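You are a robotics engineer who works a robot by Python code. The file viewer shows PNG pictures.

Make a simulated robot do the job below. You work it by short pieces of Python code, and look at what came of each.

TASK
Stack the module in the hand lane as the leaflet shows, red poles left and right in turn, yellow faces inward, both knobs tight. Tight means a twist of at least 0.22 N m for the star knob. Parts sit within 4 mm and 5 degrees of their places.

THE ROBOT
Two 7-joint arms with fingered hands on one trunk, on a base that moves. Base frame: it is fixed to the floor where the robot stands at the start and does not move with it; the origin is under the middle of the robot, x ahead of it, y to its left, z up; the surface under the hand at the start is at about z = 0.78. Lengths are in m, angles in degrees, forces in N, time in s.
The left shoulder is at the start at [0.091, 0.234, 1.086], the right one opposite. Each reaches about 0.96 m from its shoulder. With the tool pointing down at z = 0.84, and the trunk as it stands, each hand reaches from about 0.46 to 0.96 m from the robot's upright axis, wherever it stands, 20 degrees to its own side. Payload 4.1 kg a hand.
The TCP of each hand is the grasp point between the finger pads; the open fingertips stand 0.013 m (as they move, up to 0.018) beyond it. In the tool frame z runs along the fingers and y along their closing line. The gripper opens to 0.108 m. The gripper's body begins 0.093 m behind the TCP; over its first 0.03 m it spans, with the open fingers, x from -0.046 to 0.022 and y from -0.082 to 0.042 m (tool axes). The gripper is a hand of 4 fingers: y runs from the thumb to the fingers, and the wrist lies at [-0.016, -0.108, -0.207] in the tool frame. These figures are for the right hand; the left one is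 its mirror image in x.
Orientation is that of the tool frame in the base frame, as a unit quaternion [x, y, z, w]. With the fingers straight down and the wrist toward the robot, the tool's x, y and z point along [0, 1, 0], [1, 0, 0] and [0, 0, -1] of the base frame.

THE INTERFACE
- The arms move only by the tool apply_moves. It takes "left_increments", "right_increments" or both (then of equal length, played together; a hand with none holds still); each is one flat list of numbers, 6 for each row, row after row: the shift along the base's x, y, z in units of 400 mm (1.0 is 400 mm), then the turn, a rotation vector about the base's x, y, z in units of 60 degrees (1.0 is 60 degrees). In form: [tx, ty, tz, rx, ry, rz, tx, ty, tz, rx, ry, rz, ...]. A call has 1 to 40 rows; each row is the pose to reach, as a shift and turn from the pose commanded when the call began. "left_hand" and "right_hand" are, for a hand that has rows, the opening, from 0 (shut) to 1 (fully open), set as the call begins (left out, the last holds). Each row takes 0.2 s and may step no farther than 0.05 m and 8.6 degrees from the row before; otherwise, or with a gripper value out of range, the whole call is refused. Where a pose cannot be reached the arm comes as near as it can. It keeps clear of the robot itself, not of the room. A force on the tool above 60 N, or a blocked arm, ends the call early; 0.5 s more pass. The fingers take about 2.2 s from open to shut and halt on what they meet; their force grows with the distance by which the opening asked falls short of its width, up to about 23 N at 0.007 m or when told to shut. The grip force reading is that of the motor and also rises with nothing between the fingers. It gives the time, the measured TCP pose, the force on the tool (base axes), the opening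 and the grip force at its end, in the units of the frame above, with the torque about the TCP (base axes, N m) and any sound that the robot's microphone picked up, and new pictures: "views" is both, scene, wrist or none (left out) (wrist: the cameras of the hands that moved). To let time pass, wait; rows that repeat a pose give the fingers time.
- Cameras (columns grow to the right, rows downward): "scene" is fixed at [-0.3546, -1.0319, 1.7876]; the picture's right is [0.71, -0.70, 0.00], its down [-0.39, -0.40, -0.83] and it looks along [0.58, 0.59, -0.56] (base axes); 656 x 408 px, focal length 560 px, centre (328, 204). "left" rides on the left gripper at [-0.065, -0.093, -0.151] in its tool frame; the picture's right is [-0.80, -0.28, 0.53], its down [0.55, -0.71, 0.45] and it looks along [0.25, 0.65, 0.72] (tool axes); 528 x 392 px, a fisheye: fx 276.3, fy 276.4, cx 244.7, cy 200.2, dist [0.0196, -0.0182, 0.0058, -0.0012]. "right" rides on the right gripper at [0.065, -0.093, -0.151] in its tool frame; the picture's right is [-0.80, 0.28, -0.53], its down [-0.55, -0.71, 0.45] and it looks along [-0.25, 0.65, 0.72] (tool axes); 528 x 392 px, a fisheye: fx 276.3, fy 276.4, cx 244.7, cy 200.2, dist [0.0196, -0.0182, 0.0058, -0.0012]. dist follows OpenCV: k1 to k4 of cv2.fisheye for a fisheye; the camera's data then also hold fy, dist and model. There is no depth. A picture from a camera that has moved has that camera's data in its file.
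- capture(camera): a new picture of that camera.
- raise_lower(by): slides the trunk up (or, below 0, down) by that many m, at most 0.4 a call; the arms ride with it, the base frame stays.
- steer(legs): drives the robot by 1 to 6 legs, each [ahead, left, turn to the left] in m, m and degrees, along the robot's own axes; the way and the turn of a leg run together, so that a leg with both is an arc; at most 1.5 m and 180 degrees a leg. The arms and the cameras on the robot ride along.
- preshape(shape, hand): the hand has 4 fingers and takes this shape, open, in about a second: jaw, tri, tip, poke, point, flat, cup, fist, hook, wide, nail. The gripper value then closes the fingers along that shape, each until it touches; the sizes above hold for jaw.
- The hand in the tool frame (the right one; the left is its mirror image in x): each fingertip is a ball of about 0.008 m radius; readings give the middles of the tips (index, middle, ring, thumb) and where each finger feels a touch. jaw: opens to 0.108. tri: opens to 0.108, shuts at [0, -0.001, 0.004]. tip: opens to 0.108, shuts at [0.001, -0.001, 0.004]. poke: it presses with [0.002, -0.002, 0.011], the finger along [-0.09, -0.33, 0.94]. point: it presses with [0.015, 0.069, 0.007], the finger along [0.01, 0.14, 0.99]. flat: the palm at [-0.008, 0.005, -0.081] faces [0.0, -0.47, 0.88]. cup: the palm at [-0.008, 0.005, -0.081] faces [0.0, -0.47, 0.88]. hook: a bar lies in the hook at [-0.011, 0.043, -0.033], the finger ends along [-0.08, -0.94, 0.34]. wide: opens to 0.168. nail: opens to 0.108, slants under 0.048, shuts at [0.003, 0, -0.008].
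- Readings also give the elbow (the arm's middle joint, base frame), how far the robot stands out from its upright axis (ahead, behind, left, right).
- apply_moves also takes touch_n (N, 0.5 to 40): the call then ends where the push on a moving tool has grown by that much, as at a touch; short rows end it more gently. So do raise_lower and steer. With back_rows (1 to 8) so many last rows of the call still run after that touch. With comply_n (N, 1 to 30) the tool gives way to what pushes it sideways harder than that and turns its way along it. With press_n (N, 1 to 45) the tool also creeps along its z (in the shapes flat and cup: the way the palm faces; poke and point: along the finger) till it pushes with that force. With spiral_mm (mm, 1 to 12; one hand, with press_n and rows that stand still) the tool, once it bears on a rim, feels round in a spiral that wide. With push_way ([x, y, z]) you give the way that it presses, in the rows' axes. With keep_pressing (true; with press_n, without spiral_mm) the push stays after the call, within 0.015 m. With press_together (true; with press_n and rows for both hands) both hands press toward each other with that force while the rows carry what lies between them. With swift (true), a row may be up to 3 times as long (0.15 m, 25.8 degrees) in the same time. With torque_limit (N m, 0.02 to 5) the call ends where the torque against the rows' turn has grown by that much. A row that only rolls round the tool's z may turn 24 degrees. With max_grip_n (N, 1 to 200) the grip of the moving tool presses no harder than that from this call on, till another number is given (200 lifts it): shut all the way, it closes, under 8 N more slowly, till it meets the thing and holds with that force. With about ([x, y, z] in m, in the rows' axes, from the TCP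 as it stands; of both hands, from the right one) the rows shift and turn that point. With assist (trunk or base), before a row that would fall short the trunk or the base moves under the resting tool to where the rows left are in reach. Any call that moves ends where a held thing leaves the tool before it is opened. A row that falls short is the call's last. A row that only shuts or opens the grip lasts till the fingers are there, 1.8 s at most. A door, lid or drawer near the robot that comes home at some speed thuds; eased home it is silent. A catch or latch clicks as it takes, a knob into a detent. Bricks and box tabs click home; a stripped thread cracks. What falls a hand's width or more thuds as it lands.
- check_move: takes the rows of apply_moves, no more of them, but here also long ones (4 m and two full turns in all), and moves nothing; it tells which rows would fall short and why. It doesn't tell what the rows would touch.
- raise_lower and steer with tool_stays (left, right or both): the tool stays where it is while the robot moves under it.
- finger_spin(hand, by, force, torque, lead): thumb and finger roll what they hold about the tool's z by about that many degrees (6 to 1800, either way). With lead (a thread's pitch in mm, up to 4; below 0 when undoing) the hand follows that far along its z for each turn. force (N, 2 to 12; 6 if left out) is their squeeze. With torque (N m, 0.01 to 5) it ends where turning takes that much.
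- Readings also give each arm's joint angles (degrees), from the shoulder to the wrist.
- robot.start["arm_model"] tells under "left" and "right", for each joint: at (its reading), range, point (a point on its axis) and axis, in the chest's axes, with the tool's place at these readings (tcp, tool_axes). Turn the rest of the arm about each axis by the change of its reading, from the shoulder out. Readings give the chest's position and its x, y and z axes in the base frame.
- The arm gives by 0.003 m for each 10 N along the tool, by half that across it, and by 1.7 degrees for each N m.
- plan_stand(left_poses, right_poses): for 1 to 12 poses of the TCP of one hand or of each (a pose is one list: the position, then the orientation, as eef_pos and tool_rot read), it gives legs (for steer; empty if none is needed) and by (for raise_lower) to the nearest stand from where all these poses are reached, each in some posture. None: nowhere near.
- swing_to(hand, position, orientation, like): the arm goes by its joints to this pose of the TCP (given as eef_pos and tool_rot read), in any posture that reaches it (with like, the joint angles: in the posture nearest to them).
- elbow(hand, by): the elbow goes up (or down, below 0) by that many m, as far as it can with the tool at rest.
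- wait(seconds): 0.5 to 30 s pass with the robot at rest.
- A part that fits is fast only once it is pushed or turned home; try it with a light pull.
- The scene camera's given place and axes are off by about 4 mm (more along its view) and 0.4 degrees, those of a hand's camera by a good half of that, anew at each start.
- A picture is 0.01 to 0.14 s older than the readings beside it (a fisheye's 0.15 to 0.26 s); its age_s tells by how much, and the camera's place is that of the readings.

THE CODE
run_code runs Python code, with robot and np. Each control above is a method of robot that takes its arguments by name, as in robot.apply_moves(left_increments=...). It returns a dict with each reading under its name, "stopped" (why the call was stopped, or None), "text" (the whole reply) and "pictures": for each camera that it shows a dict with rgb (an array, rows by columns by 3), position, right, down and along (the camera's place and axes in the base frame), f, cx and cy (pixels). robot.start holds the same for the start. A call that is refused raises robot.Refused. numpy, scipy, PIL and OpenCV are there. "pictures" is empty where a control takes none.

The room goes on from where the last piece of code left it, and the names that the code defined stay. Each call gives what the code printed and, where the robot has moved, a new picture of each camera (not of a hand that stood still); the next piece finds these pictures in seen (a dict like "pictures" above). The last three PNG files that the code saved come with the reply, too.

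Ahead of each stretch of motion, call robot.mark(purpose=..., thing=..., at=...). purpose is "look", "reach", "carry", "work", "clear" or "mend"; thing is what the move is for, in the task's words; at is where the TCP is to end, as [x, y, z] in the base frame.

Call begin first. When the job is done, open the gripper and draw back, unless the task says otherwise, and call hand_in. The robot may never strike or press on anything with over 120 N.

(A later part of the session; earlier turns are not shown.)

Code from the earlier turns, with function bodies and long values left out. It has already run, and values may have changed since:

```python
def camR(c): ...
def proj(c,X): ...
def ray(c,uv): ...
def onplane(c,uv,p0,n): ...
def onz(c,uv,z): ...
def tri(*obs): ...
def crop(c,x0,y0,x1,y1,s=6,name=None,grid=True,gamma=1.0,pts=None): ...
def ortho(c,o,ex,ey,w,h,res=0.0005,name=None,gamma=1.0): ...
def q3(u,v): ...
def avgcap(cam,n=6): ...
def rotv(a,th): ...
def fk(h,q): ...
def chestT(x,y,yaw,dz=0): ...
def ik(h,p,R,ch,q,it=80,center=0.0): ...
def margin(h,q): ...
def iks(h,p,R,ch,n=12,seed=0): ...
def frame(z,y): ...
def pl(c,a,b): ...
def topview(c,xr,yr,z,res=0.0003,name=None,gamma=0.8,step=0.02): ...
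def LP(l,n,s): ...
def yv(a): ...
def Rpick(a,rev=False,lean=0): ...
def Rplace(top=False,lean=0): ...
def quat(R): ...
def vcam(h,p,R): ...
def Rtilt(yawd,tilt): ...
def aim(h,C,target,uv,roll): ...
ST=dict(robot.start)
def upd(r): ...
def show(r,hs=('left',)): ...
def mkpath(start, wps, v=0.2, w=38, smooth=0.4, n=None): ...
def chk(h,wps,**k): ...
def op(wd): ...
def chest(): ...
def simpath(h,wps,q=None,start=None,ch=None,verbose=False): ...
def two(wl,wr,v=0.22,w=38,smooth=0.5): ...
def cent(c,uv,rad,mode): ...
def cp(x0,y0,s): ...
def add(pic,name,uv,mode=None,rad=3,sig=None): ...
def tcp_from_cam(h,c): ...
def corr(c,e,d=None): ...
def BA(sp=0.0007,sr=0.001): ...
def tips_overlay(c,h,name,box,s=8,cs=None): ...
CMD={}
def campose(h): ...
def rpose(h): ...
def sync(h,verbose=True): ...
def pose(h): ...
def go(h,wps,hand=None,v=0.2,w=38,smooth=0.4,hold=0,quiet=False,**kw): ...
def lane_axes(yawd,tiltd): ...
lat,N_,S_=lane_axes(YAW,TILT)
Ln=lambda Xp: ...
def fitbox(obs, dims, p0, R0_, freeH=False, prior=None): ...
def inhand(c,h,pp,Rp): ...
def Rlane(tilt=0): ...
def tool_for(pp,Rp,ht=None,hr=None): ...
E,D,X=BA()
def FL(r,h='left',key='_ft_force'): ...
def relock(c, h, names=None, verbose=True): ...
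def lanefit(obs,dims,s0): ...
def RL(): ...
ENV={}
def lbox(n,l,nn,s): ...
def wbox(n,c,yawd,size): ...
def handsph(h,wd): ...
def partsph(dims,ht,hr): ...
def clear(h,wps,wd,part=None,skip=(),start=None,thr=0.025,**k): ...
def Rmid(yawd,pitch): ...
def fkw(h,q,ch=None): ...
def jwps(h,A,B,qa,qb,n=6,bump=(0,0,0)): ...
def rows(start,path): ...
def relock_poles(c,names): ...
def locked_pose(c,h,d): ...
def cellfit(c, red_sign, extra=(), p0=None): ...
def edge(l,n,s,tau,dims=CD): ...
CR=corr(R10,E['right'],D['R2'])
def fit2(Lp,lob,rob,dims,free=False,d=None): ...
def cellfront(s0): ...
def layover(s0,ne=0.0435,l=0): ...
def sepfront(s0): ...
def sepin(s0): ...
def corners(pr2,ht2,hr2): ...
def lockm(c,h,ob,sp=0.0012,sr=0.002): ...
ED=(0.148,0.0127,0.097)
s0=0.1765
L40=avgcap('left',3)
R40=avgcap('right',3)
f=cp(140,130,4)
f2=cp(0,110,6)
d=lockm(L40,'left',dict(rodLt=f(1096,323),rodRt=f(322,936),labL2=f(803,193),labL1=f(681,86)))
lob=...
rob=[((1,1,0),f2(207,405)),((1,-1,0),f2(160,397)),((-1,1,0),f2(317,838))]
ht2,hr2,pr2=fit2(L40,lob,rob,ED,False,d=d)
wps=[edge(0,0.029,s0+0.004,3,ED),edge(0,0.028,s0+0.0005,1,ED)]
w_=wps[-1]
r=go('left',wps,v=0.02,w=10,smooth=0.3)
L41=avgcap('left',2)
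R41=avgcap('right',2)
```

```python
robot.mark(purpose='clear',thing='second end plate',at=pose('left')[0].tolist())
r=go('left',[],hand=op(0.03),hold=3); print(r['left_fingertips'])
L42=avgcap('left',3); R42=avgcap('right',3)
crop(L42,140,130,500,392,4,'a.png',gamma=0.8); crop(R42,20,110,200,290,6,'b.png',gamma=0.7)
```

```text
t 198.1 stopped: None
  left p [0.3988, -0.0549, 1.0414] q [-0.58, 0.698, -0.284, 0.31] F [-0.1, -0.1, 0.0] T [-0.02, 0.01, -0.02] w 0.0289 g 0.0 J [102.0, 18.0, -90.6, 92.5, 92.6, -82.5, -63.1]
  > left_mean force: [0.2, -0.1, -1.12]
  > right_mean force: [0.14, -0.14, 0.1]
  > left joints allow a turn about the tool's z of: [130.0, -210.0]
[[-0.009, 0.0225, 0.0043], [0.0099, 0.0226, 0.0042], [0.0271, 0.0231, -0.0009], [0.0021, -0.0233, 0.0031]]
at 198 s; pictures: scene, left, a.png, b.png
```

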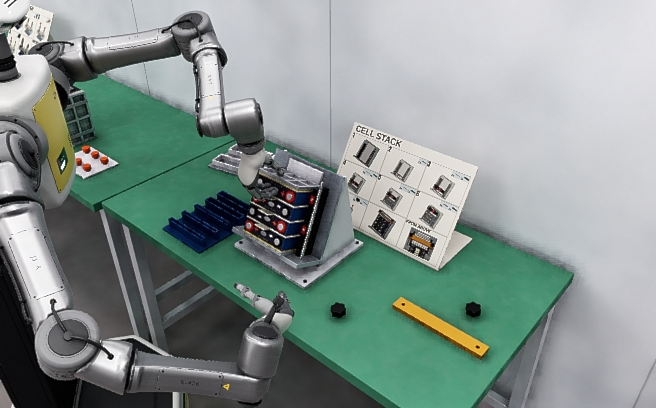

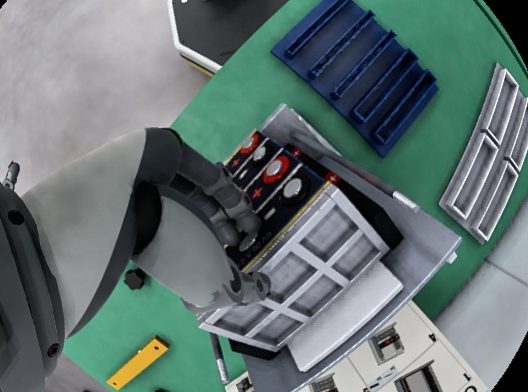

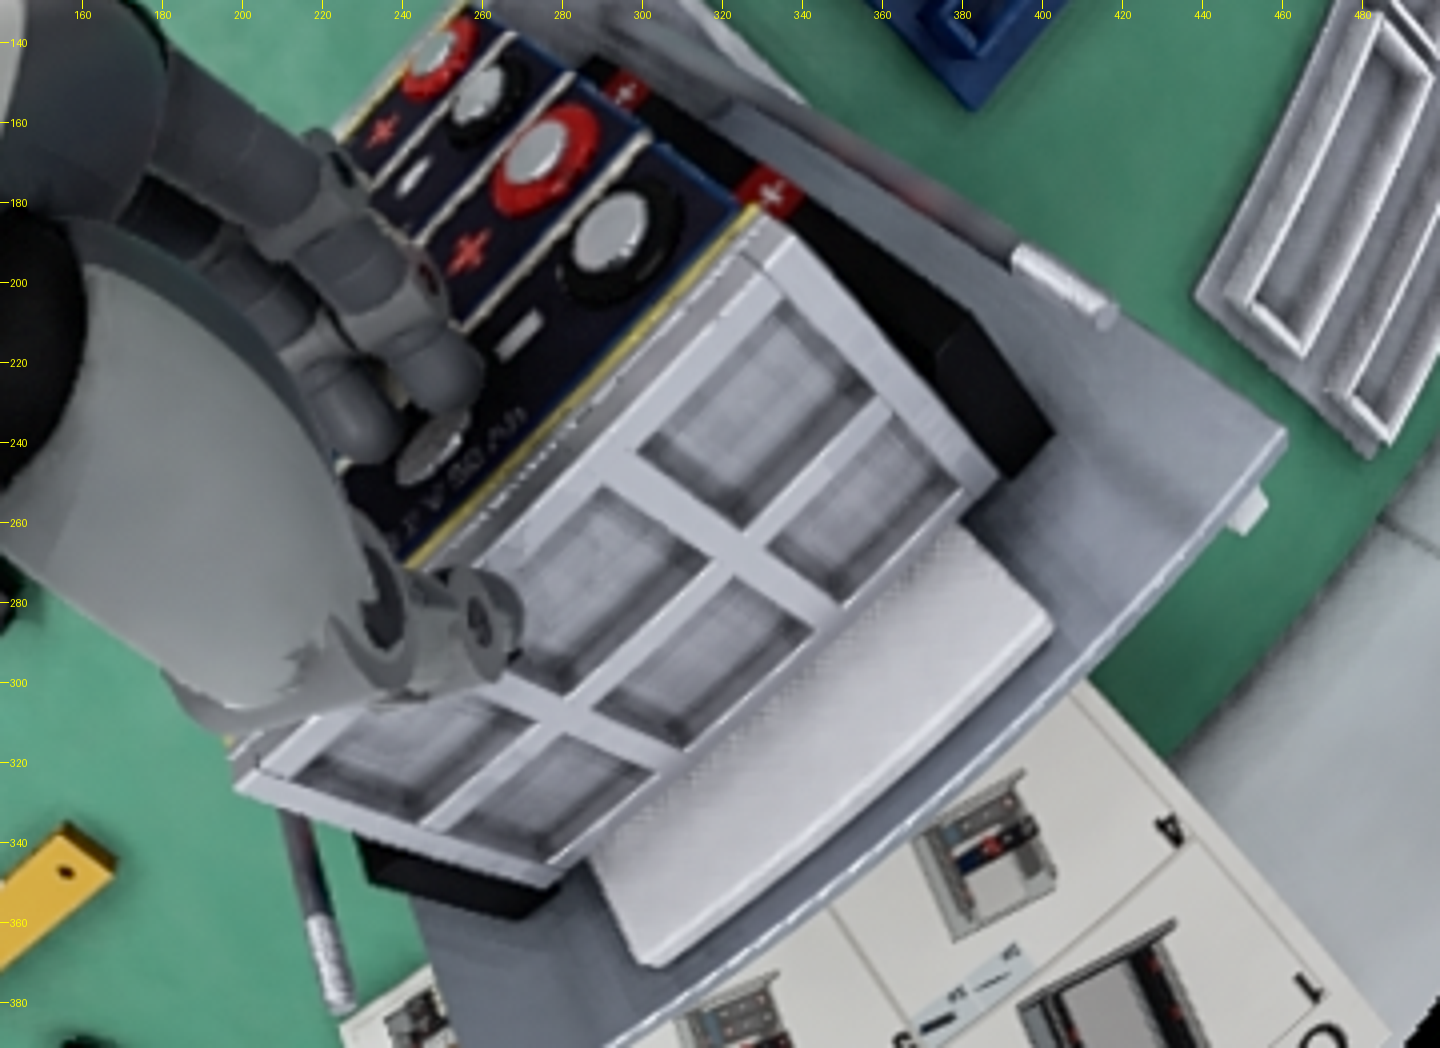

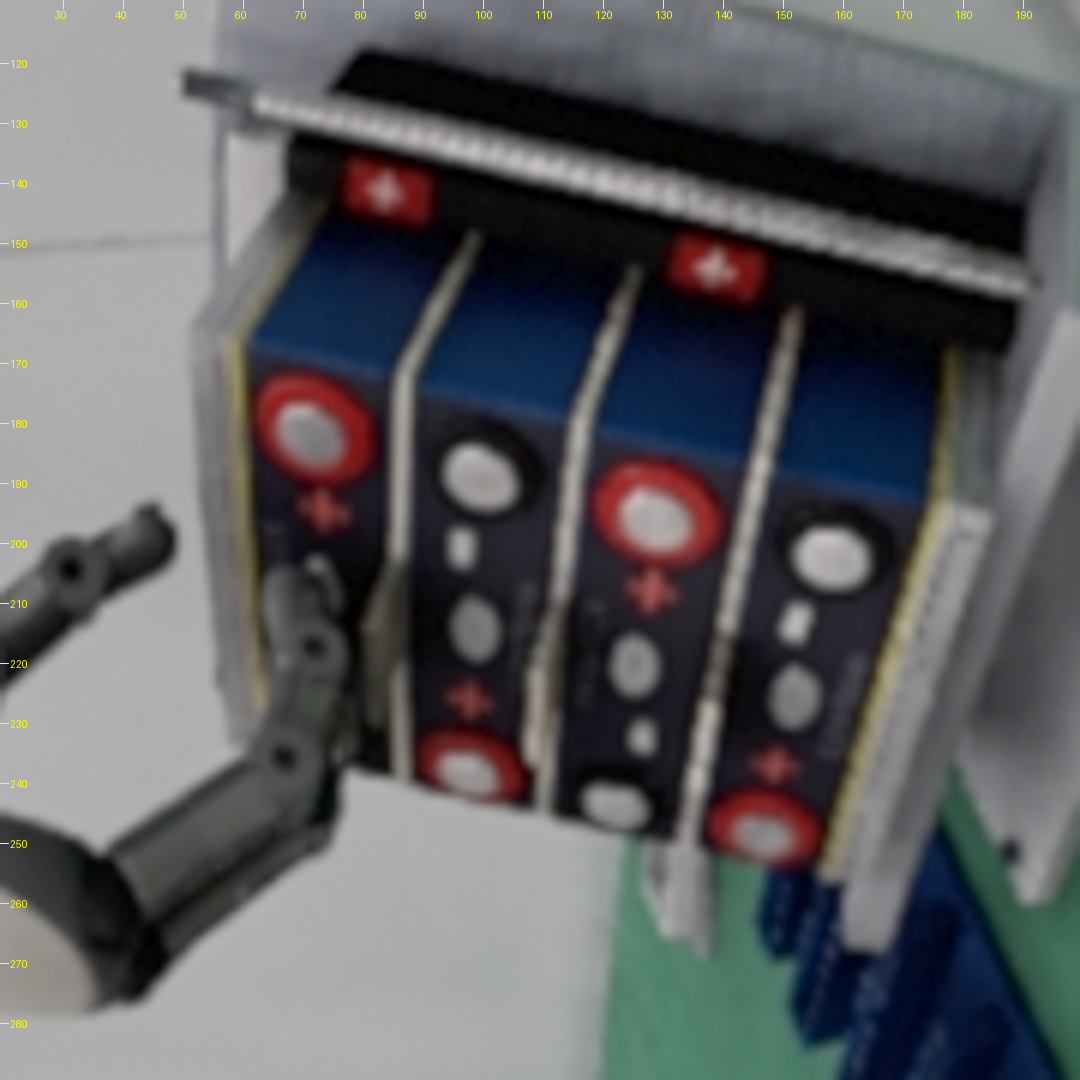

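```python
import inspect
from PIL import Image
cS=avgcap('scene',6); cL=avgcap('left',4); cRr=avgcap('right',4)
crop(cS,200,60,656,408,3,'s.png',grid=False)
Image.fromarray(np.clip(cL['rgb'],0,255).astype(np.uint8)).resize((1056,784),Image.LANCZOS).save('l.png')
Image.fromarray(np.clip(cRr['rgb'],0,255).astype(np.uint8)).resize((1056,784),Image.LANCZOS).save('r.png')
print(ST['text'])
for k,v in ENV.items(): print(k,v)
```

```text
time_s: 198.1
left_eef_pos: [0.3988, -0.0549, 1.0414]
left_tool_rot: [-0.58, 0.698, -0.284, 0.31]
left_ft_force: [-0.1, -0.1, 0.0]
left_mean force: [0.2, -0.1, -1.12]
left_ft_torque: [-0.02, 0.01, -0.02]
left_gripper_width: 0.0289
left_grip_force: 0.0
left_shape: jaw
left_fingertips: [[-0.009, 0.0225, 0.0043], [0.0099, 0.0226, 0.0042], [0.0271, 0.0231, -0.0009], [0.0021, -0.0233, 0.0031]]
left_joint angles: [102.0, 18.0, -90.6, 92.5, 92.6, -82.5, -63.1]
left_elbow: [0.399, 0.2428, 1.3475]
right_eef_pos: [0.1908, -0.2482, 0.9231]
right_tool_rot: [0.675, 0.2, 0.361, -0.612]
right_ft_force: [0.4, 0.0, 0.3]
right_mean force: [0.14, -0.14, 0.1]
right_ft_torque: [0.0, 0.01, 0.0]
right_gripper_width: 0.1075
right_grip_force: 0.0
right_shape: jaw
right_fingertips: [[0.0094, 0.061, 0.0038], [-0.0098, 0.0617, 0.0036], [-0.0283, 0.0613, 0.0005], [-0.0067, -0.0609, 0.0013]]
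right_joint angles: [17.0, 56.2, -26.9, 64.3, -47.1, 75.5, -158.3]
right_elbow: [-0.2117, -0.2315, 1.0488]
left joints allow a turn about the tool's z of: [130.0, -210.0]
trunk travel left (down, up): [-0.76, 0.18]
robot x, y, heading: [-0.0939, 0.3317, -31.6]
stands out: [0.652, 0.289, 0.303, 0.646]
chest position: [-0.0893, 0.3263, 1.2535]
chest axes: [[0.8495, -0.5275, -0.004], [0.5276, 0.8495, 0.0024], [0.0021, -0.0042, 1.0]]
table (array([ 0.57 , -0.05 ,  0.765]), array([[ 0.9925, -0.1219,  0.    ],
       [ 0.1219,  0.9925,  0.    ],
       [ 0.    ,  0.    ,  1.    ]]), array([0.33 , 0.625, 0.02 ]))
back (array([ 0.4852, -0.0484,  0.9214]), array([[-0.0785, -0.9107,  0.4055],
       [ 0.9969, -0.0717,  0.0319],
       [ 0.    ,  0.4067,  0.9135]]), array([0.125 , 0.0065, 0.1215]))
strip (array([ 0.4764, -0.0491,  0.9297]), array([[-0.0785, -0.9107,  0.4055],
       [ 0.9969, -0.0717,  0.0319],
       [ 0.    ,  0.4067,  0.9135]]), array([0.06  , 0.006 , 0.1115]))
foot (array([ 0.3937, -0.0556,  0.8369]), array([[-0.0785, -0.9107,  0.4055],
       [ 0.9969, -0.0717,  0.0319],
       [ 0.    ,  0.4067,  0.9135]]), array([0.125, 0.056, 0.007]))
rail1 (array([0.4417, 0.033 , 0.9231]), array([[-0.0785, -0.9107,  0.4055],
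       [ 0.9969, -0.0717,  0.0319],
       [ 0.    ,  0.4067,  0.9135]]), array([0.0065, 0.029 , 0.094 ]))
rod1 (array([0.4164, 0.0515, 0.9484]), array([[-0.0785, -0.9107,  0.4055],
       [ 0.9969, -0.0717,  0.0319],
       [ 0.    ,  0.4067,  0.9135]]), array([0.004 , 0.004 , 0.1075]))
rail-1 (array([ 0.455 , -0.1355,  0.9231]), array([[-0.0785, -0.9107,  0.4055],
       [ 0.9969, -0.0717,  0.0319],
       [ 0.    ,  0.4067,  0.9135]]), array([0.0065, 0.029 , 0.094 ]))
rod-1 (array([ 0.4329, -0.1578,  0.9484]), array([[-0.0785, -0.9107,  0.4055],
       [ 0.9969, -0.0717,  0.0319],
       [ 0.    ,  0.4067,  0.9135]]), array([0.004 , 0.004 , 0.1075]))
gusset (array([ 0.555, -0.043,  0.9  ]), array([[ 0.9969, -0.0785,  0.    ],
       [ 0.0785,  0.9969,  0.    ],
       [ 0.    ,  0.    ,  1.    ]]), array([0.04 , 0.125, 0.115]))
base (array([ 0.48 , -0.05 ,  0.789]), array([[ 0.9969, -0.0785,  0.    ],
       [ 0.0785,  0.9969,  0.    ],
       [ 0.    ,  0.    ,  1.    ]]), array([0.1225, 0.14  , 0.006 ]))
leaf (array([ 0.76, -0.19,  0.91]), array([[ 0.9962, -0.0872,  0.    ],
       [ 0.0872,  0.9962,  0.    ],
       [ 0.    ,  0.    ,  1.    ]]), array([0.1  , 0.22 , 0.135]))
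stack (array([ 0.417 , -0.0538,  0.9311]), array([[-0.0785, -0.9107,  0.4055],
       [ 0.9969, -0.0717,  0.0319],
       [ 0.    ,  0.4067,  0.9135]]), array([0.074 , 0.049 , 0.0885]))
tabA (array([ 0.3511, -0.0589,  0.9216]), array([[-0.0785, -0.9107,  0.4055],
       [ 0.9969, -0.0717,  0.0319],
       [ 0.    ,  0.4067,  0.9135]]), array([0.018 , 0.0155, 0.0015]))
tabB (array([ 0.3677, -0.0576,  0.9602]), array([[-0.0785, -0.9107,  0.4055],
       [ 0.9969, -0.0717,  0.0319],
       [ 0.    ,  0.4067,  0.9135]]), array([0.018 , 0.016 , 0.0015]))
tabC (array([ 0.3845, -0.0563,  0.9981]), array([[-0.0785, -0.9107,  0.4055],
       [ 0.9969, -0.0717,  0.0319],
       [ 0.    ,  0.4067,  0.9135]]), array([0.018 , 0.016 , 0.0015]))
rack (array([0.37 , 0.222, 0.798]), array([[ 0.9969, -0.0785,  0.    ],
       [ 0.0785,  0.9969,  0.    ],
       [ 0.    ,  0.    ,  1.    ]]), array([0.125 , 0.0825, 0.014 ]))
at 198 s; pictures: s.png, l.png, r.png
```

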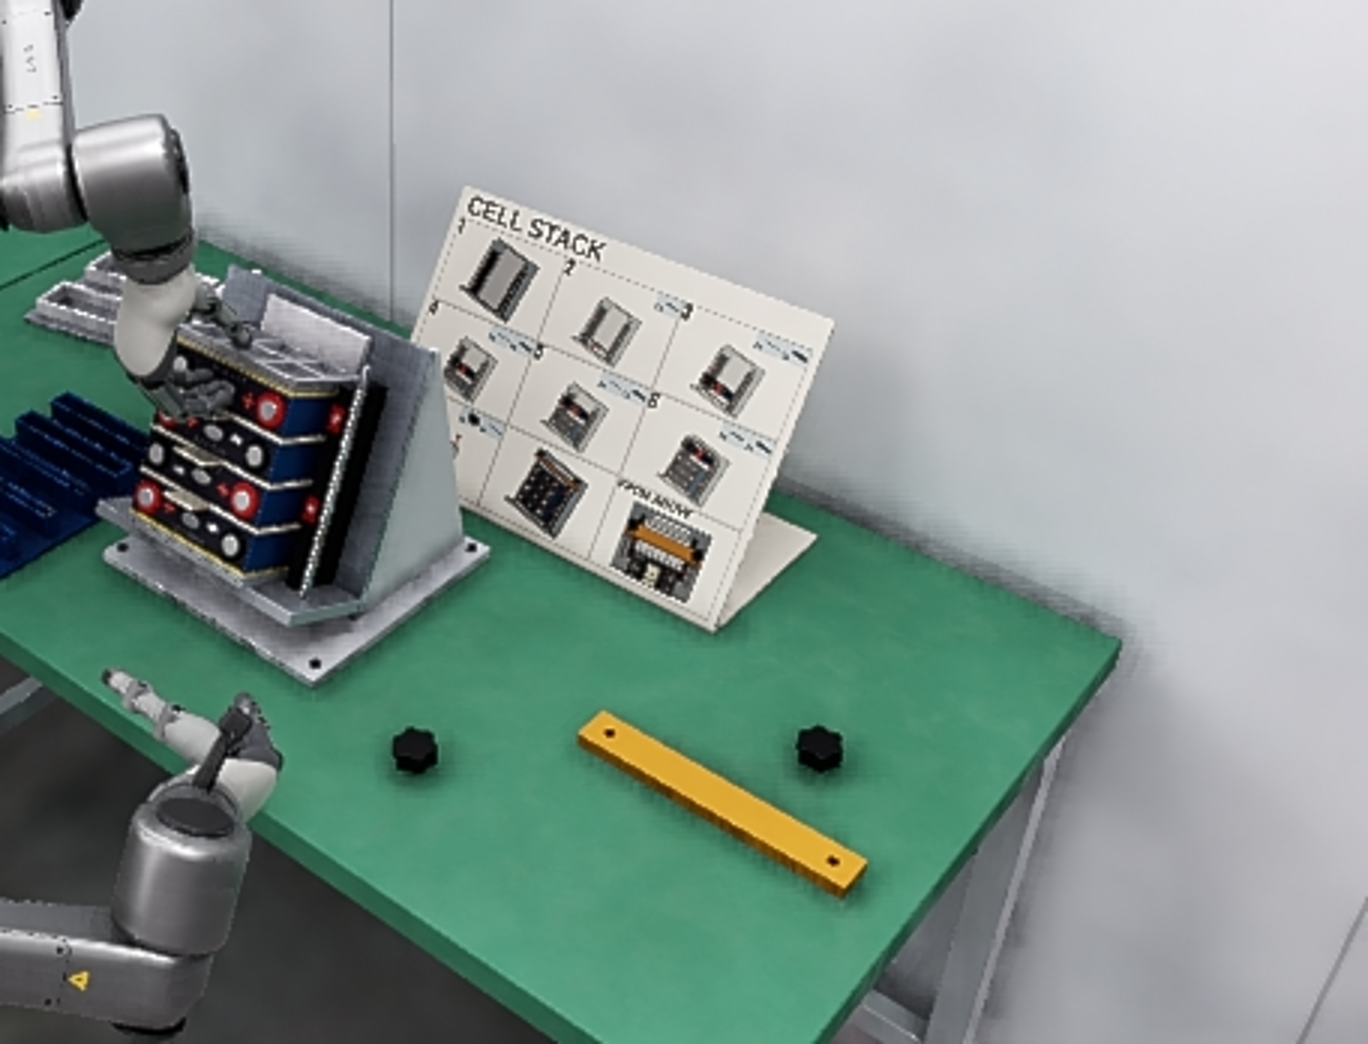

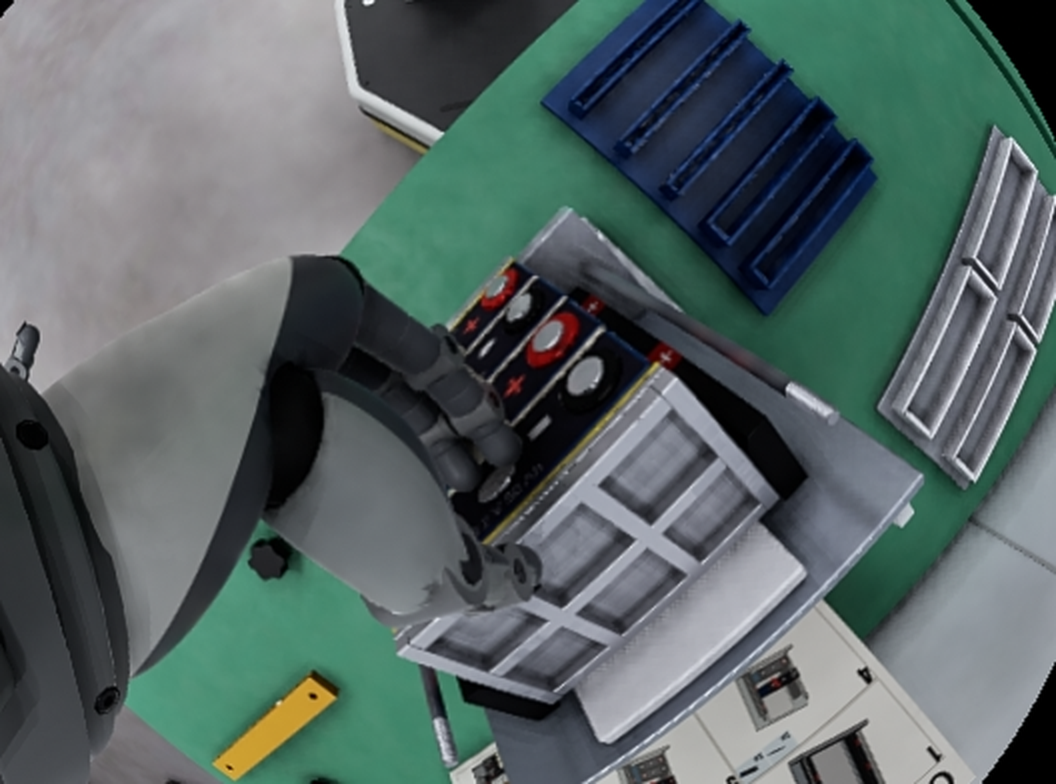

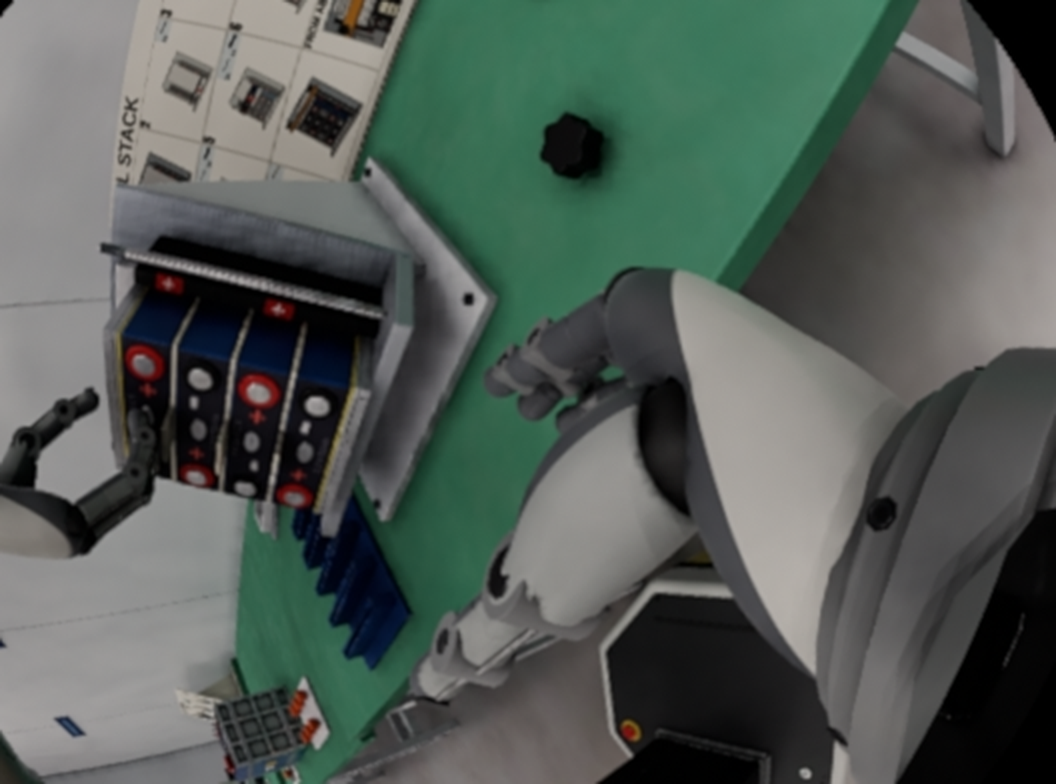

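```python
crop(cL,95,320,185,392,12,'a.png',grid=False)
cS=avgcap('scene',12)
crop(cS,355,195,455,275,12,'b.png',grid=False)
crop(cS,320,280,500,370,7,'c.png',grid=False)
```

```text
at 198 s; pictures: a.png, b.png, c.png
```

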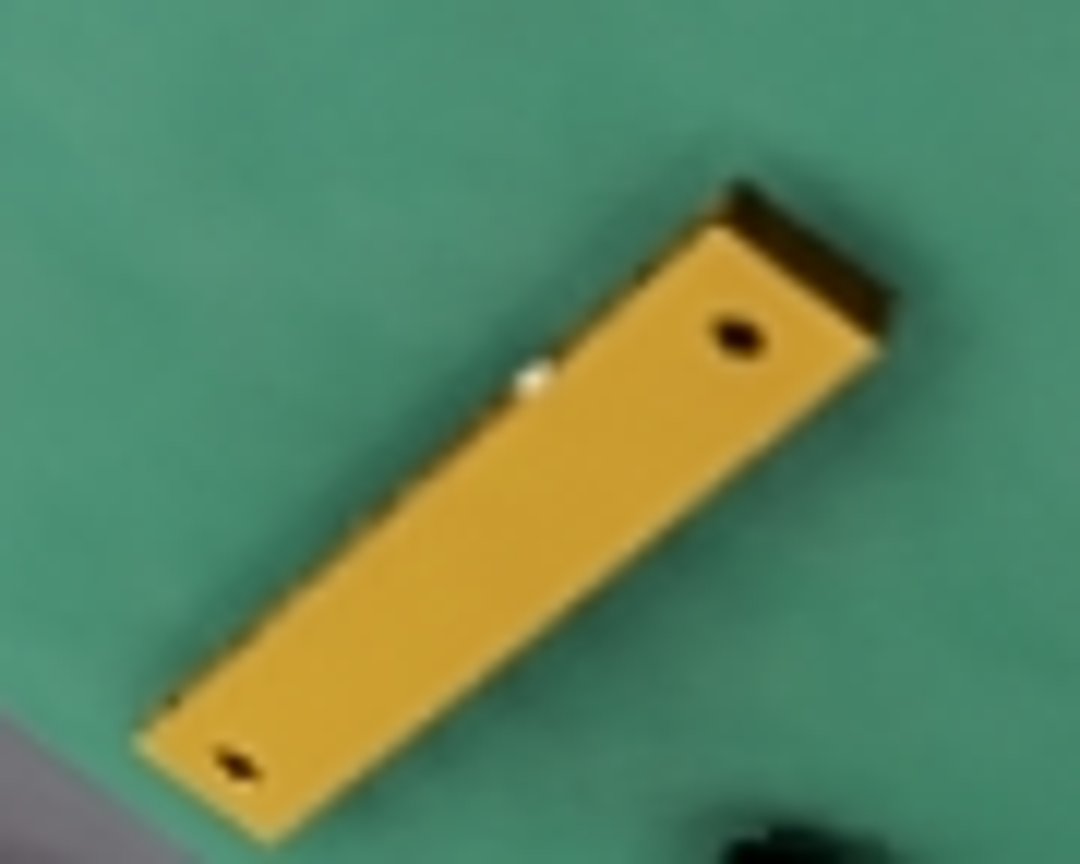

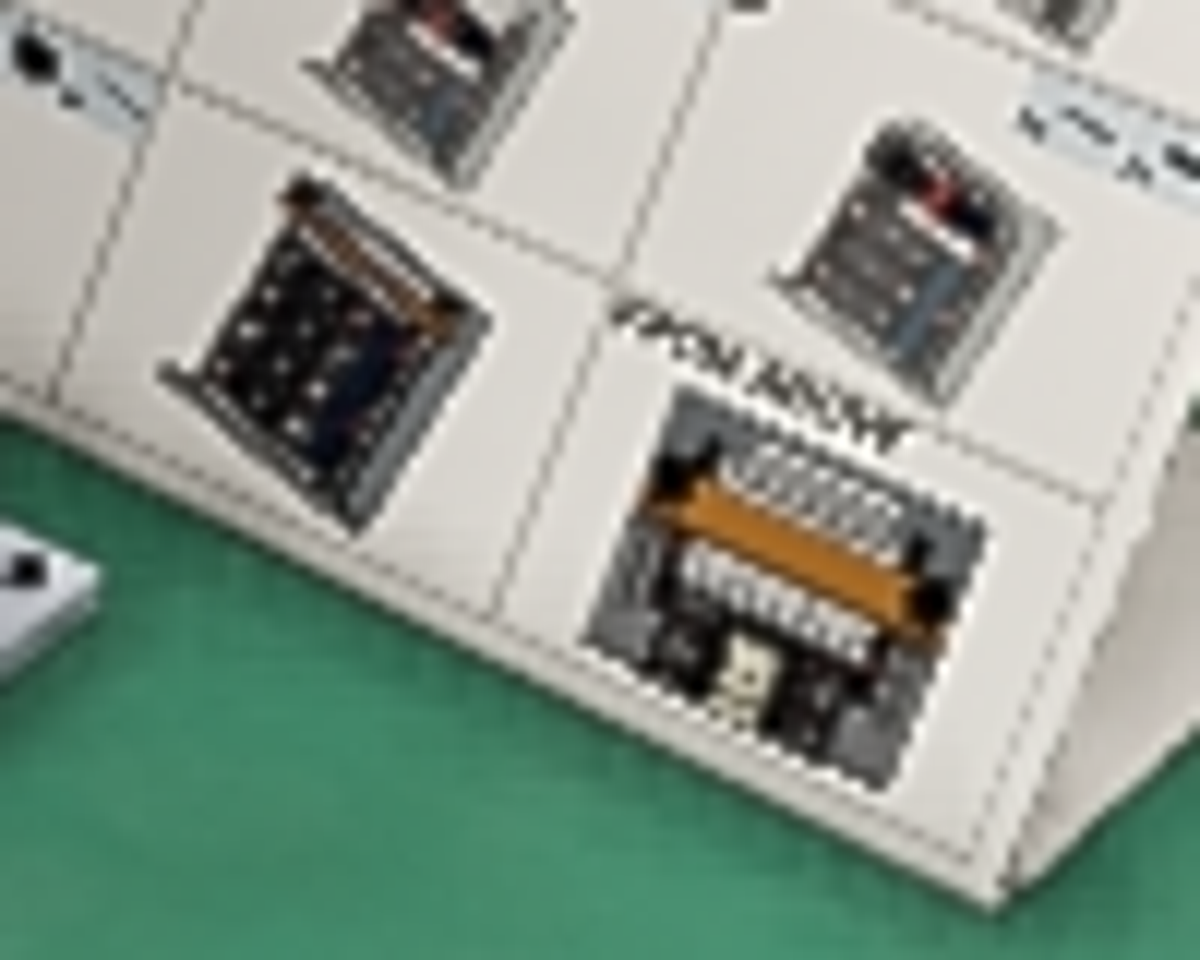

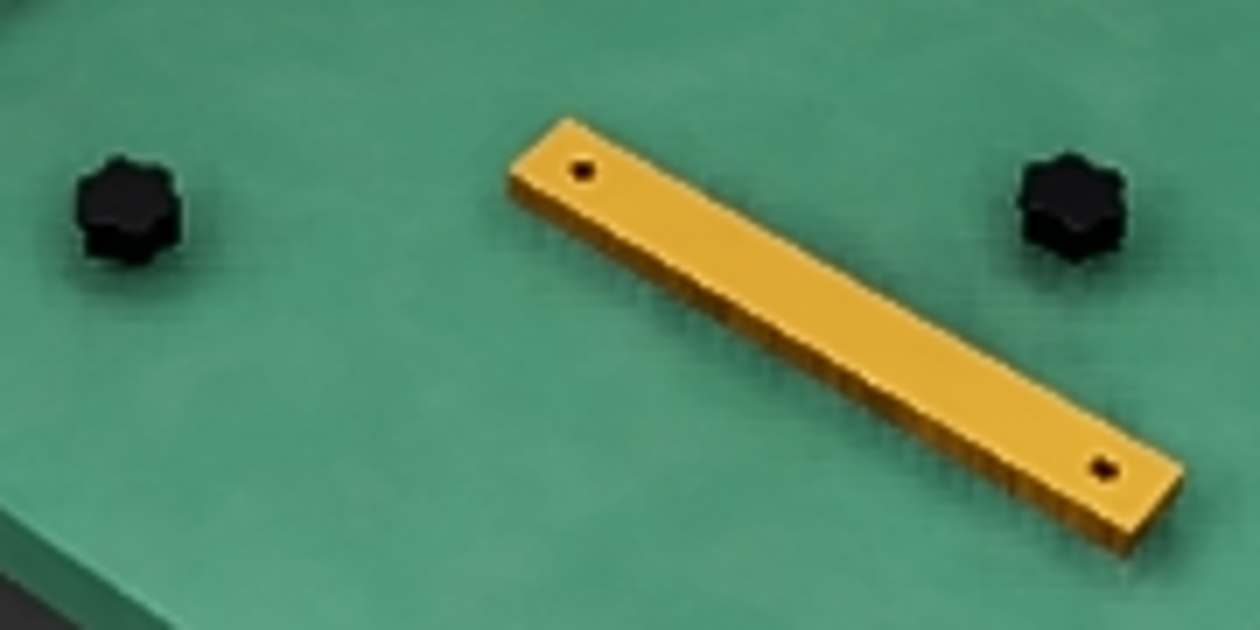

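```python
am=robot.start['arm_model']
print(am['right'])
print(ik('right',CMD['right'][0],CMD['right'][1],chest(),np.array(ST['right_joint angles'])))
print(chest()); print(chestT(0,0,0,0))
import dis
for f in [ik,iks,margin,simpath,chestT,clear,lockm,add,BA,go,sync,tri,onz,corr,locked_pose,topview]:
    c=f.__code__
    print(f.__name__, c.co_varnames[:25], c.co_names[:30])
```

```text
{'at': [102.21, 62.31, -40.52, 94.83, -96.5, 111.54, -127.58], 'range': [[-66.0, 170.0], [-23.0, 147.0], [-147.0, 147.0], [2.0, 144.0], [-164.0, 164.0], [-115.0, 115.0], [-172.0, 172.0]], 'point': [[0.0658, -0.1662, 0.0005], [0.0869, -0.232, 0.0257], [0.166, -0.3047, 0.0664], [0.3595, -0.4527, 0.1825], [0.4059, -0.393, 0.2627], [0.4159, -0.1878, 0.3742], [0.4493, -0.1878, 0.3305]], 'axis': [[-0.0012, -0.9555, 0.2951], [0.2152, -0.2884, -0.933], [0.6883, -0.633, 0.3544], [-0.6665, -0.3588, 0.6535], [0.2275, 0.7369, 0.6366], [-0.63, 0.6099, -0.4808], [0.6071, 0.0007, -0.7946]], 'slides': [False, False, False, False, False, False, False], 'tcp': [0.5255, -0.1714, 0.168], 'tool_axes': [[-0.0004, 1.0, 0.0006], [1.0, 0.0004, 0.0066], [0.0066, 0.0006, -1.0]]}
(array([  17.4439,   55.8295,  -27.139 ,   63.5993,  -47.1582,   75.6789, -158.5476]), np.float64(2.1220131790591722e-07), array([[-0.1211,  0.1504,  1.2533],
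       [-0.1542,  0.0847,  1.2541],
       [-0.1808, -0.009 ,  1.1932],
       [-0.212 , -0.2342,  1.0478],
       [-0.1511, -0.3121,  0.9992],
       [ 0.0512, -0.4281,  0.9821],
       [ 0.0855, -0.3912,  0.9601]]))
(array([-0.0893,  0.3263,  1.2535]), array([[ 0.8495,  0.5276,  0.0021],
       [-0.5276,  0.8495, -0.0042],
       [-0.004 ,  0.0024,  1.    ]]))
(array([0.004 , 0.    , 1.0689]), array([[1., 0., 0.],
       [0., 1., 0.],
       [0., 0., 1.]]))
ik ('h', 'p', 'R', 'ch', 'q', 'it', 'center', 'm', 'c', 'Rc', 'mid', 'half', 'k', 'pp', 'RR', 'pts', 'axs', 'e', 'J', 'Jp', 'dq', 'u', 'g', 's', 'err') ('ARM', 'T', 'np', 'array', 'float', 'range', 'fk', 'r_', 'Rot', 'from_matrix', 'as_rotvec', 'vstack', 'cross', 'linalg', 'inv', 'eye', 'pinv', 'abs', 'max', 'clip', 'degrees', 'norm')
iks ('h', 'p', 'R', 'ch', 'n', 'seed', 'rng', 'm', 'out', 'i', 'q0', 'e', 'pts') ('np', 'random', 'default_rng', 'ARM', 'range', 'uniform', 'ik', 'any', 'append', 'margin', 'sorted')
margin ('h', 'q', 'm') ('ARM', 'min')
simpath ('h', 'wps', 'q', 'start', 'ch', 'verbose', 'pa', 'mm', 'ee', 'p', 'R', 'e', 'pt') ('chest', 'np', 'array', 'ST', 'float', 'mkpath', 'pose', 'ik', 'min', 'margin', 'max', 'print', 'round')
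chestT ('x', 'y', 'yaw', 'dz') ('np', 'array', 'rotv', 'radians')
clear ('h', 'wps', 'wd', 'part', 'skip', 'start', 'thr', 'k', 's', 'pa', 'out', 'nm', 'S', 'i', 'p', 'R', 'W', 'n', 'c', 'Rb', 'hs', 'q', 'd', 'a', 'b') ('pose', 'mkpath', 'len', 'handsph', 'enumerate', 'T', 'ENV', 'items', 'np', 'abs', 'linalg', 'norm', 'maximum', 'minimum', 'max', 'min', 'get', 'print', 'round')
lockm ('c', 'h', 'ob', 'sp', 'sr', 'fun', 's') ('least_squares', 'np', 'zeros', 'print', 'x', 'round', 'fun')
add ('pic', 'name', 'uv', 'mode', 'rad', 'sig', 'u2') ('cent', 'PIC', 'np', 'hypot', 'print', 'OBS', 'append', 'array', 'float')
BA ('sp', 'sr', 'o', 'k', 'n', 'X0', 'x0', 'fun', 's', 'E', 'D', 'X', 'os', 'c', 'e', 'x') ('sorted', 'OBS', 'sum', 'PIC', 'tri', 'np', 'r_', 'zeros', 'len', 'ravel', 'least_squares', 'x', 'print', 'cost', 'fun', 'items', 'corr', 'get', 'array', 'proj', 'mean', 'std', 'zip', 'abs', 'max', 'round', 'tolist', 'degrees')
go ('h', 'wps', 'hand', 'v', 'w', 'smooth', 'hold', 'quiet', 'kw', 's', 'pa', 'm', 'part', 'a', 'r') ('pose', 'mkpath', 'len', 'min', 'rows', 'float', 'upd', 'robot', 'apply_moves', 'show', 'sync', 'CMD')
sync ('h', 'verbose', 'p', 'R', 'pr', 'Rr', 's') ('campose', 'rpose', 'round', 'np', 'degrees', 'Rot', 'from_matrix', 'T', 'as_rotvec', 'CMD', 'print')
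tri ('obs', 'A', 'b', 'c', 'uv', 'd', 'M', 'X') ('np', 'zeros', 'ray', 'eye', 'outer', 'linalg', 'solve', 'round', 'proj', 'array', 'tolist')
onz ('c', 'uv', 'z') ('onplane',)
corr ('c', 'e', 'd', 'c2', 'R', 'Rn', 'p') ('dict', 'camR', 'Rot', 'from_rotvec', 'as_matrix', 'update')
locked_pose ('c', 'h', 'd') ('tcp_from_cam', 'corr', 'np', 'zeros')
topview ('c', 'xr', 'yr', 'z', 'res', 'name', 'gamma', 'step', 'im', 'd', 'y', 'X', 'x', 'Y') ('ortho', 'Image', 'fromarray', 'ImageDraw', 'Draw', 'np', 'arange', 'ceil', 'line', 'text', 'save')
at 198 s; pictures: none, as the robot has not moved
```

```python
cRr=avgcap('right',10); cL=avgcap('left',8)
crop(cRr,260,48,315,100,18,'a.png',gamma=0.5)
crop(cS,322,293,356,327,28,'b.png',gamma=0.5)
crop(cL,170,140,480,392,4,'c.png')
```

```text
at 198 s; pictures: a.png, b.png, c.png
```

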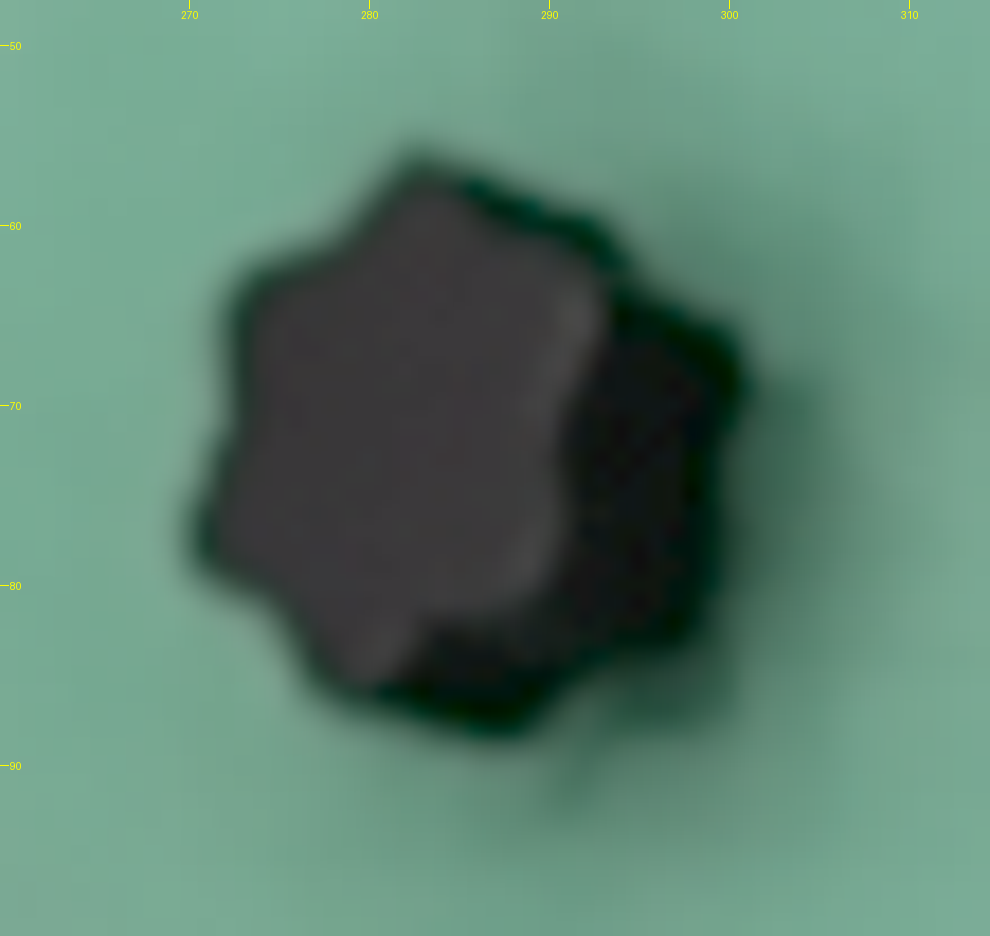

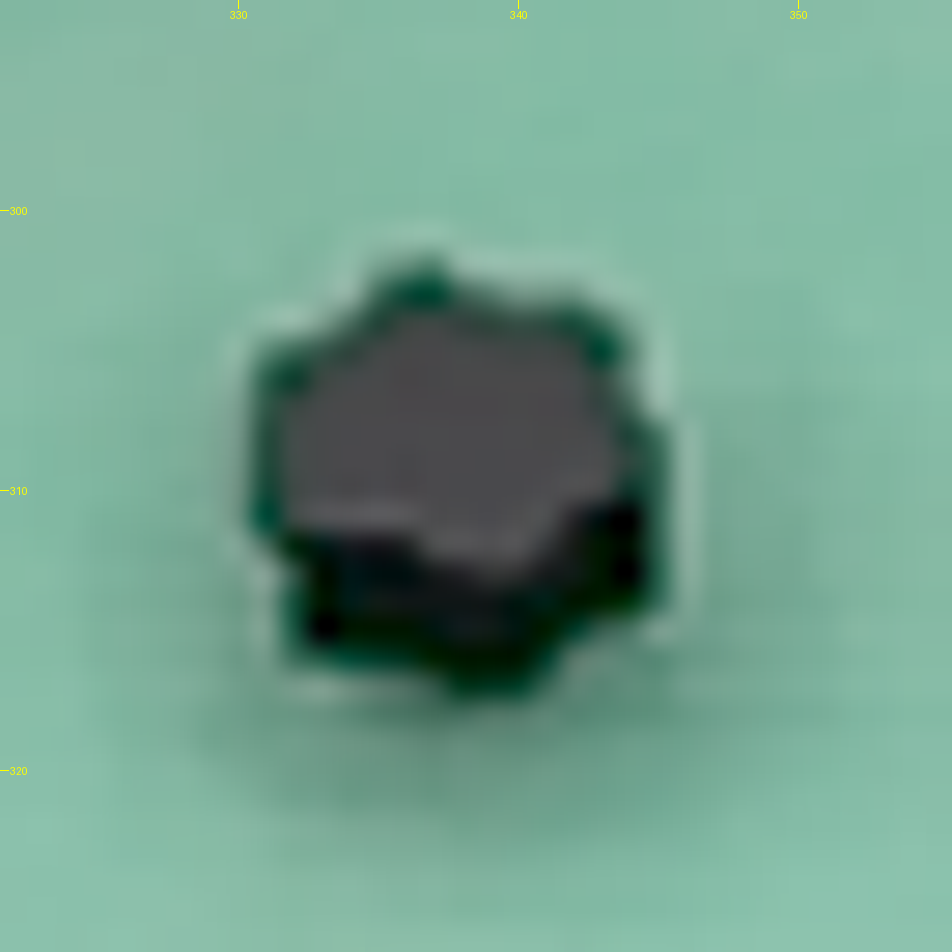

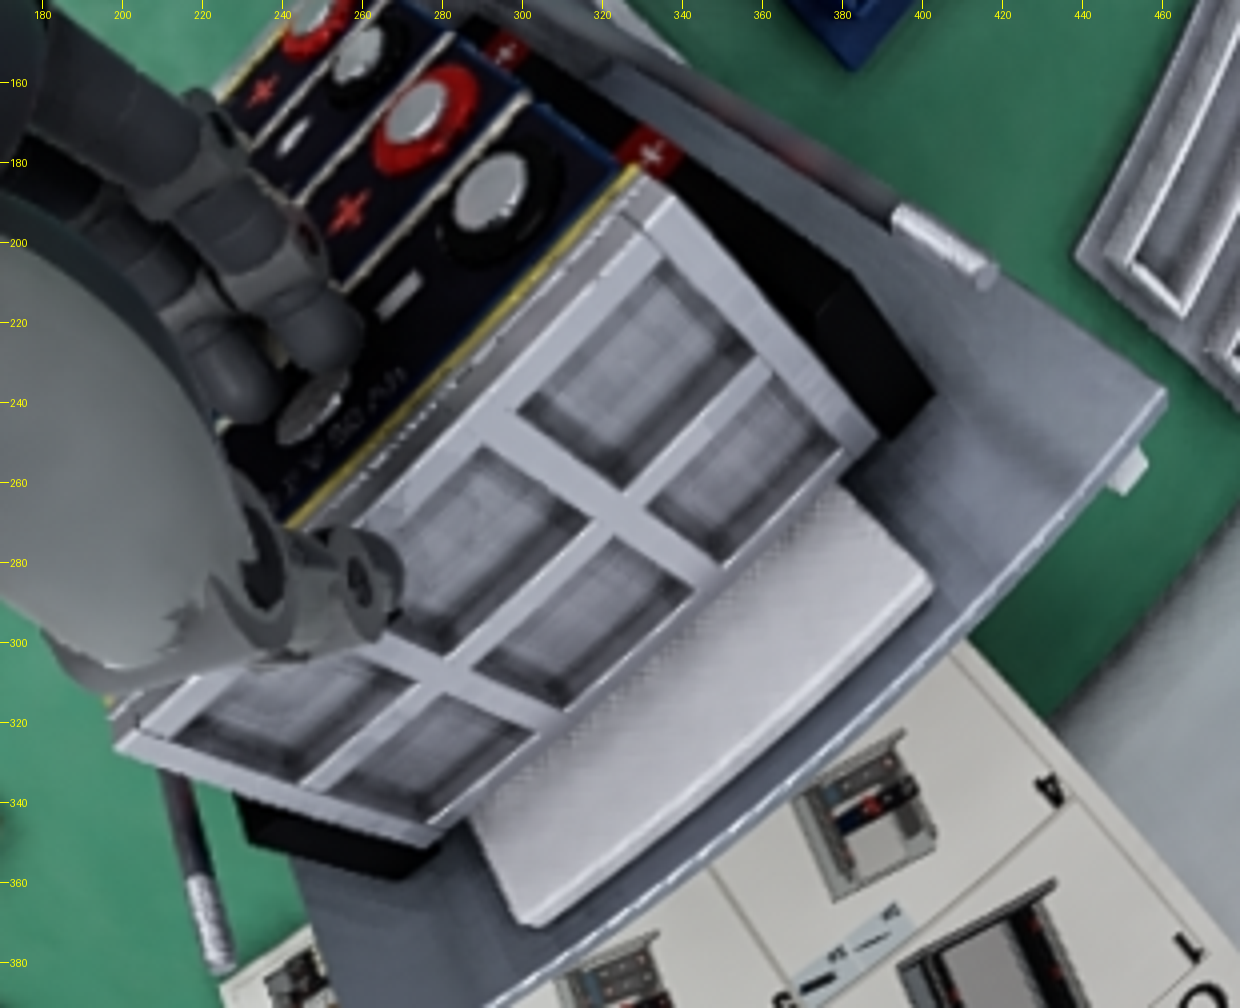

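```python
from scipy.optimize import least_squares
cSc=corr(cS,E['scene'])
CRn=dict(CR); CRn['rgb']=cRr['rgb']
topR=np.array([(282.8,56),(273,63),(270.2,78),(279,85.3),(289.3,80),(292.5,64)])
topS=np.array([(336.5,302.3),(330.8,305.5),(331,311),(339,313),(345,309.3),(343,304)])
Kc=tri((CRn,topR.mean(0)),(cSc,topS.mean(0)))
print(Kc)
for uv in topR:
    p=onz(CRn,uv,Kc[2]); d=p-Kc; print(np.round(p,4),round(np.hypot(d[0],d[1]),4),round(np.degrees(np.arctan2(d[1],d[0])),1))
for uv in topS:
    p=onz(cSc,uv,Kc[2]); d=p-Kc; print('S',np.round(p,4),round(np.hypot(d[0],d[1]),4),round(np.degrees(np.arctan2(d[1],d[0])),1))
for t,b in [((292.5,64),(300.5,68)),((289.3,80),(297.5,82)),((279,85.3),(287.5,88))]:
    p=onz(CRn,t,Kc[2])
    zs=np.linspace(0.77,Kc[2],200); e=[np.linalg.norm(np.ravel(proj(CRn,np.r_[p[:2],z]))-b) for z in zs]
    print('bottom z',zs[np.argmin(e)],min(e))
f=cp(170,140,4)
ob={'rodLt':f(985,277),'rodRt':f(221,965),'labL2':f(651,154),'labL1':f(505,52),'wTL':f(931,588),'wTR':f(530,925)}
for k in ob: print(k,np.round(Ln(X[k]),4),np.round(proj(corr(cL,E['left']),X[k]),1),ob[k])
```

```text
(array([ 0.3631, -0.3231,  0.8024]), [[-0.4, -0.0], [-0.0, 0.2]])
Traceback (most recent call last):
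  File "code97", line 9, in <module>
    p=onz(CRn,uv,Kc[2]); d=p-Kc; print(np.round(p,4),round(np.hypot(d[0],d[1]),4),round(np.degrees(np.arctan2(d[1],d[0])),1))
                 ~~^^^
IndexError: tuple index out of range
at 198 s; pictures: none, as the robot has not moved
```

```python
Kc=tri((CRn,topR.mean(0)),(cSc,topS.mean(0)))[0]
for uv in topR:
    p=onz(CRn,uv,Kc[2]); d=p-Kc; print(np.round(p,4),round(np.hypot(d[0],d[1]),4),round(np.degrees(np.arctan2(d[1],d[0])),1))
for uv in topS:
    p=onz(cSc,uv,Kc[2]); d=p-Kc; print('S',np.round(p,4),round(np.hypot(d[0],d[1]),4),round(np.degrees(np.arctan2(d[1],d[0])),1))
for t,b in [((292.5,64),(300.5,68)),((289.3,80),(297.5,82)),((279,85.3),(287.5,88))]:
    p=onz(CRn,t,Kc[2])
    zs=np.linspace(0.77,Kc[2],200); e=[np.linalg.norm(np.ravel(proj(CRn,np.r_[p[:2],z]))-b) for z in zs]
    print('bottom z',zs[np.argmin(e)],min(e))
f=cp(170,140,4)
ob={'rodLt':f(985,277),'rodRt':f(221,965),'labL2':f(651,154),'labL1':f(505,52),'wTL':f(931,588),'wTR':f(530,925)}
for k in ob: print(k,np.round(Ln(X[k]),4),np.round(proj(corr(cL,E['left']),X[k]),1),ob[k])
d=lockm(cL,'left',ob)
cLk=corr(cL,E['left'],d)
for nm,uv in {'FL':f(677,197),'FR':f(115,747),'BL':f(880,435),'BR':f(425,845)}.items():
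    print(nm,np.round(Ln(onplane(cLk,uv,LP(0,0,0.189),S_)),4))
```

```text
[ 0.3728 -0.3393  0.8024] 0.0189 -59.0
[ 0.3818 -0.3244  0.8024] 0.0187 -4.0
[ 0.3729 -0.3072  0.8024] 0.0186 58.3
[ 0.3536 -0.3082  0.8024] 0.0176 122.6
[ 0.3438 -0.3218  0.8024] 0.0194 176.3
[ 0.3524 -0.339   0.8024] 0.0193 -124.0
S [ 0.3748 -0.3079  0.8024] 0.0192 52.5
S [ 0.3568 -0.3058  0.8024] 0.0184 110.3
S [ 0.3437 -0.3198  0.8024] 0.0197 170.3
S [ 0.3528 -0.3384  0.8024] 0.0185 -124.0
S [ 0.3723 -0.3399  0.8024] 0.0192 -61.4
S [ 0.382  -0.3235  0.8024] 0.0189 -1.3
bottom z 0.7877709164300917 0.9120989887001215
bottom z 0.7884230601522969 0.5745037246452023
bottom z 0.7876078804995403 0.32046941979239657
rodLt [0.1041 0.0487 0.215 ] [415.8 208.6] (415.75, 208.75)
rodRt [-0.1052  0.049   0.2142] [224.1 380.9] (224.75, 380.75)
labL2 [0.0852 0.0462 0.1176] [332.3 178.1] (332.25, 178.0)
labL1 [0.0856 0.0463 0.0334] [296.3 152.3] (295.75, 152.5)
wTL [ 0.0588 -0.0007  0.2226] [400.6 283.4] (402.25, 286.5)
wTR [-0.0603 -0.0008  0.2224] [298.4 370.9] (302.0, 370.75)
lock [-0.9  0.3 -0.3 -0.5 -0.4 -3.4] [ 2.1  1.2  1.7  2.3  1.5  1.5  2.3  0.5 -2.  -6.8 -6.   1.5]
FL [0.0739 0.0957 0.189 ]
FR [-0.0731  0.0977  0.189 ]
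BL [ 0.0736 -0.0001  0.189 ]
BR [-0.0731  0.002   0.189 ]
at 198 s; pictures: none, as the robot has not moved
```

```python
ENV['stack']=(LP(0,0.049,0.0945),ENV['stack'][1],np.array([0.074,0.049,0.0945]))
def Rdown(a):
    a=np.radians(a); return frame(np.array([0,0,-1.]),np.array([np.cos(a),np.sin(a),0]))
def Rrod(a):
    # a: yaw about +S_ (ccw from above), 0 = fingers toward the lane floor
    return rotv(S_,a)@frame(-S_,-N_)
print(np.round(Rdown(0),3)); print(np.round(Rrod(0),3)); print(np.round(rotv(np.array([0,0,1.]),90),3))
farK=onz(cSc,(473.2,307.7),0.802); print(farK)
```

```text
[[-0.  1.  0.]
 [ 1.  0.  0.]
 [ 0.  0. -1.]]
[[-0.078  0.911 -0.405]
 [ 0.997  0.072 -0.032]
 [ 0.    -0.407 -0.914]]
[[-0.448 -0.894  0.   ]
 [ 0.894 -0.448  0.   ]
 [ 0.     0.     1.   ]]
[ 0.6012 -0.5587  0.802 ]
at 198 s; pictures: none, as the robot has not moved
```

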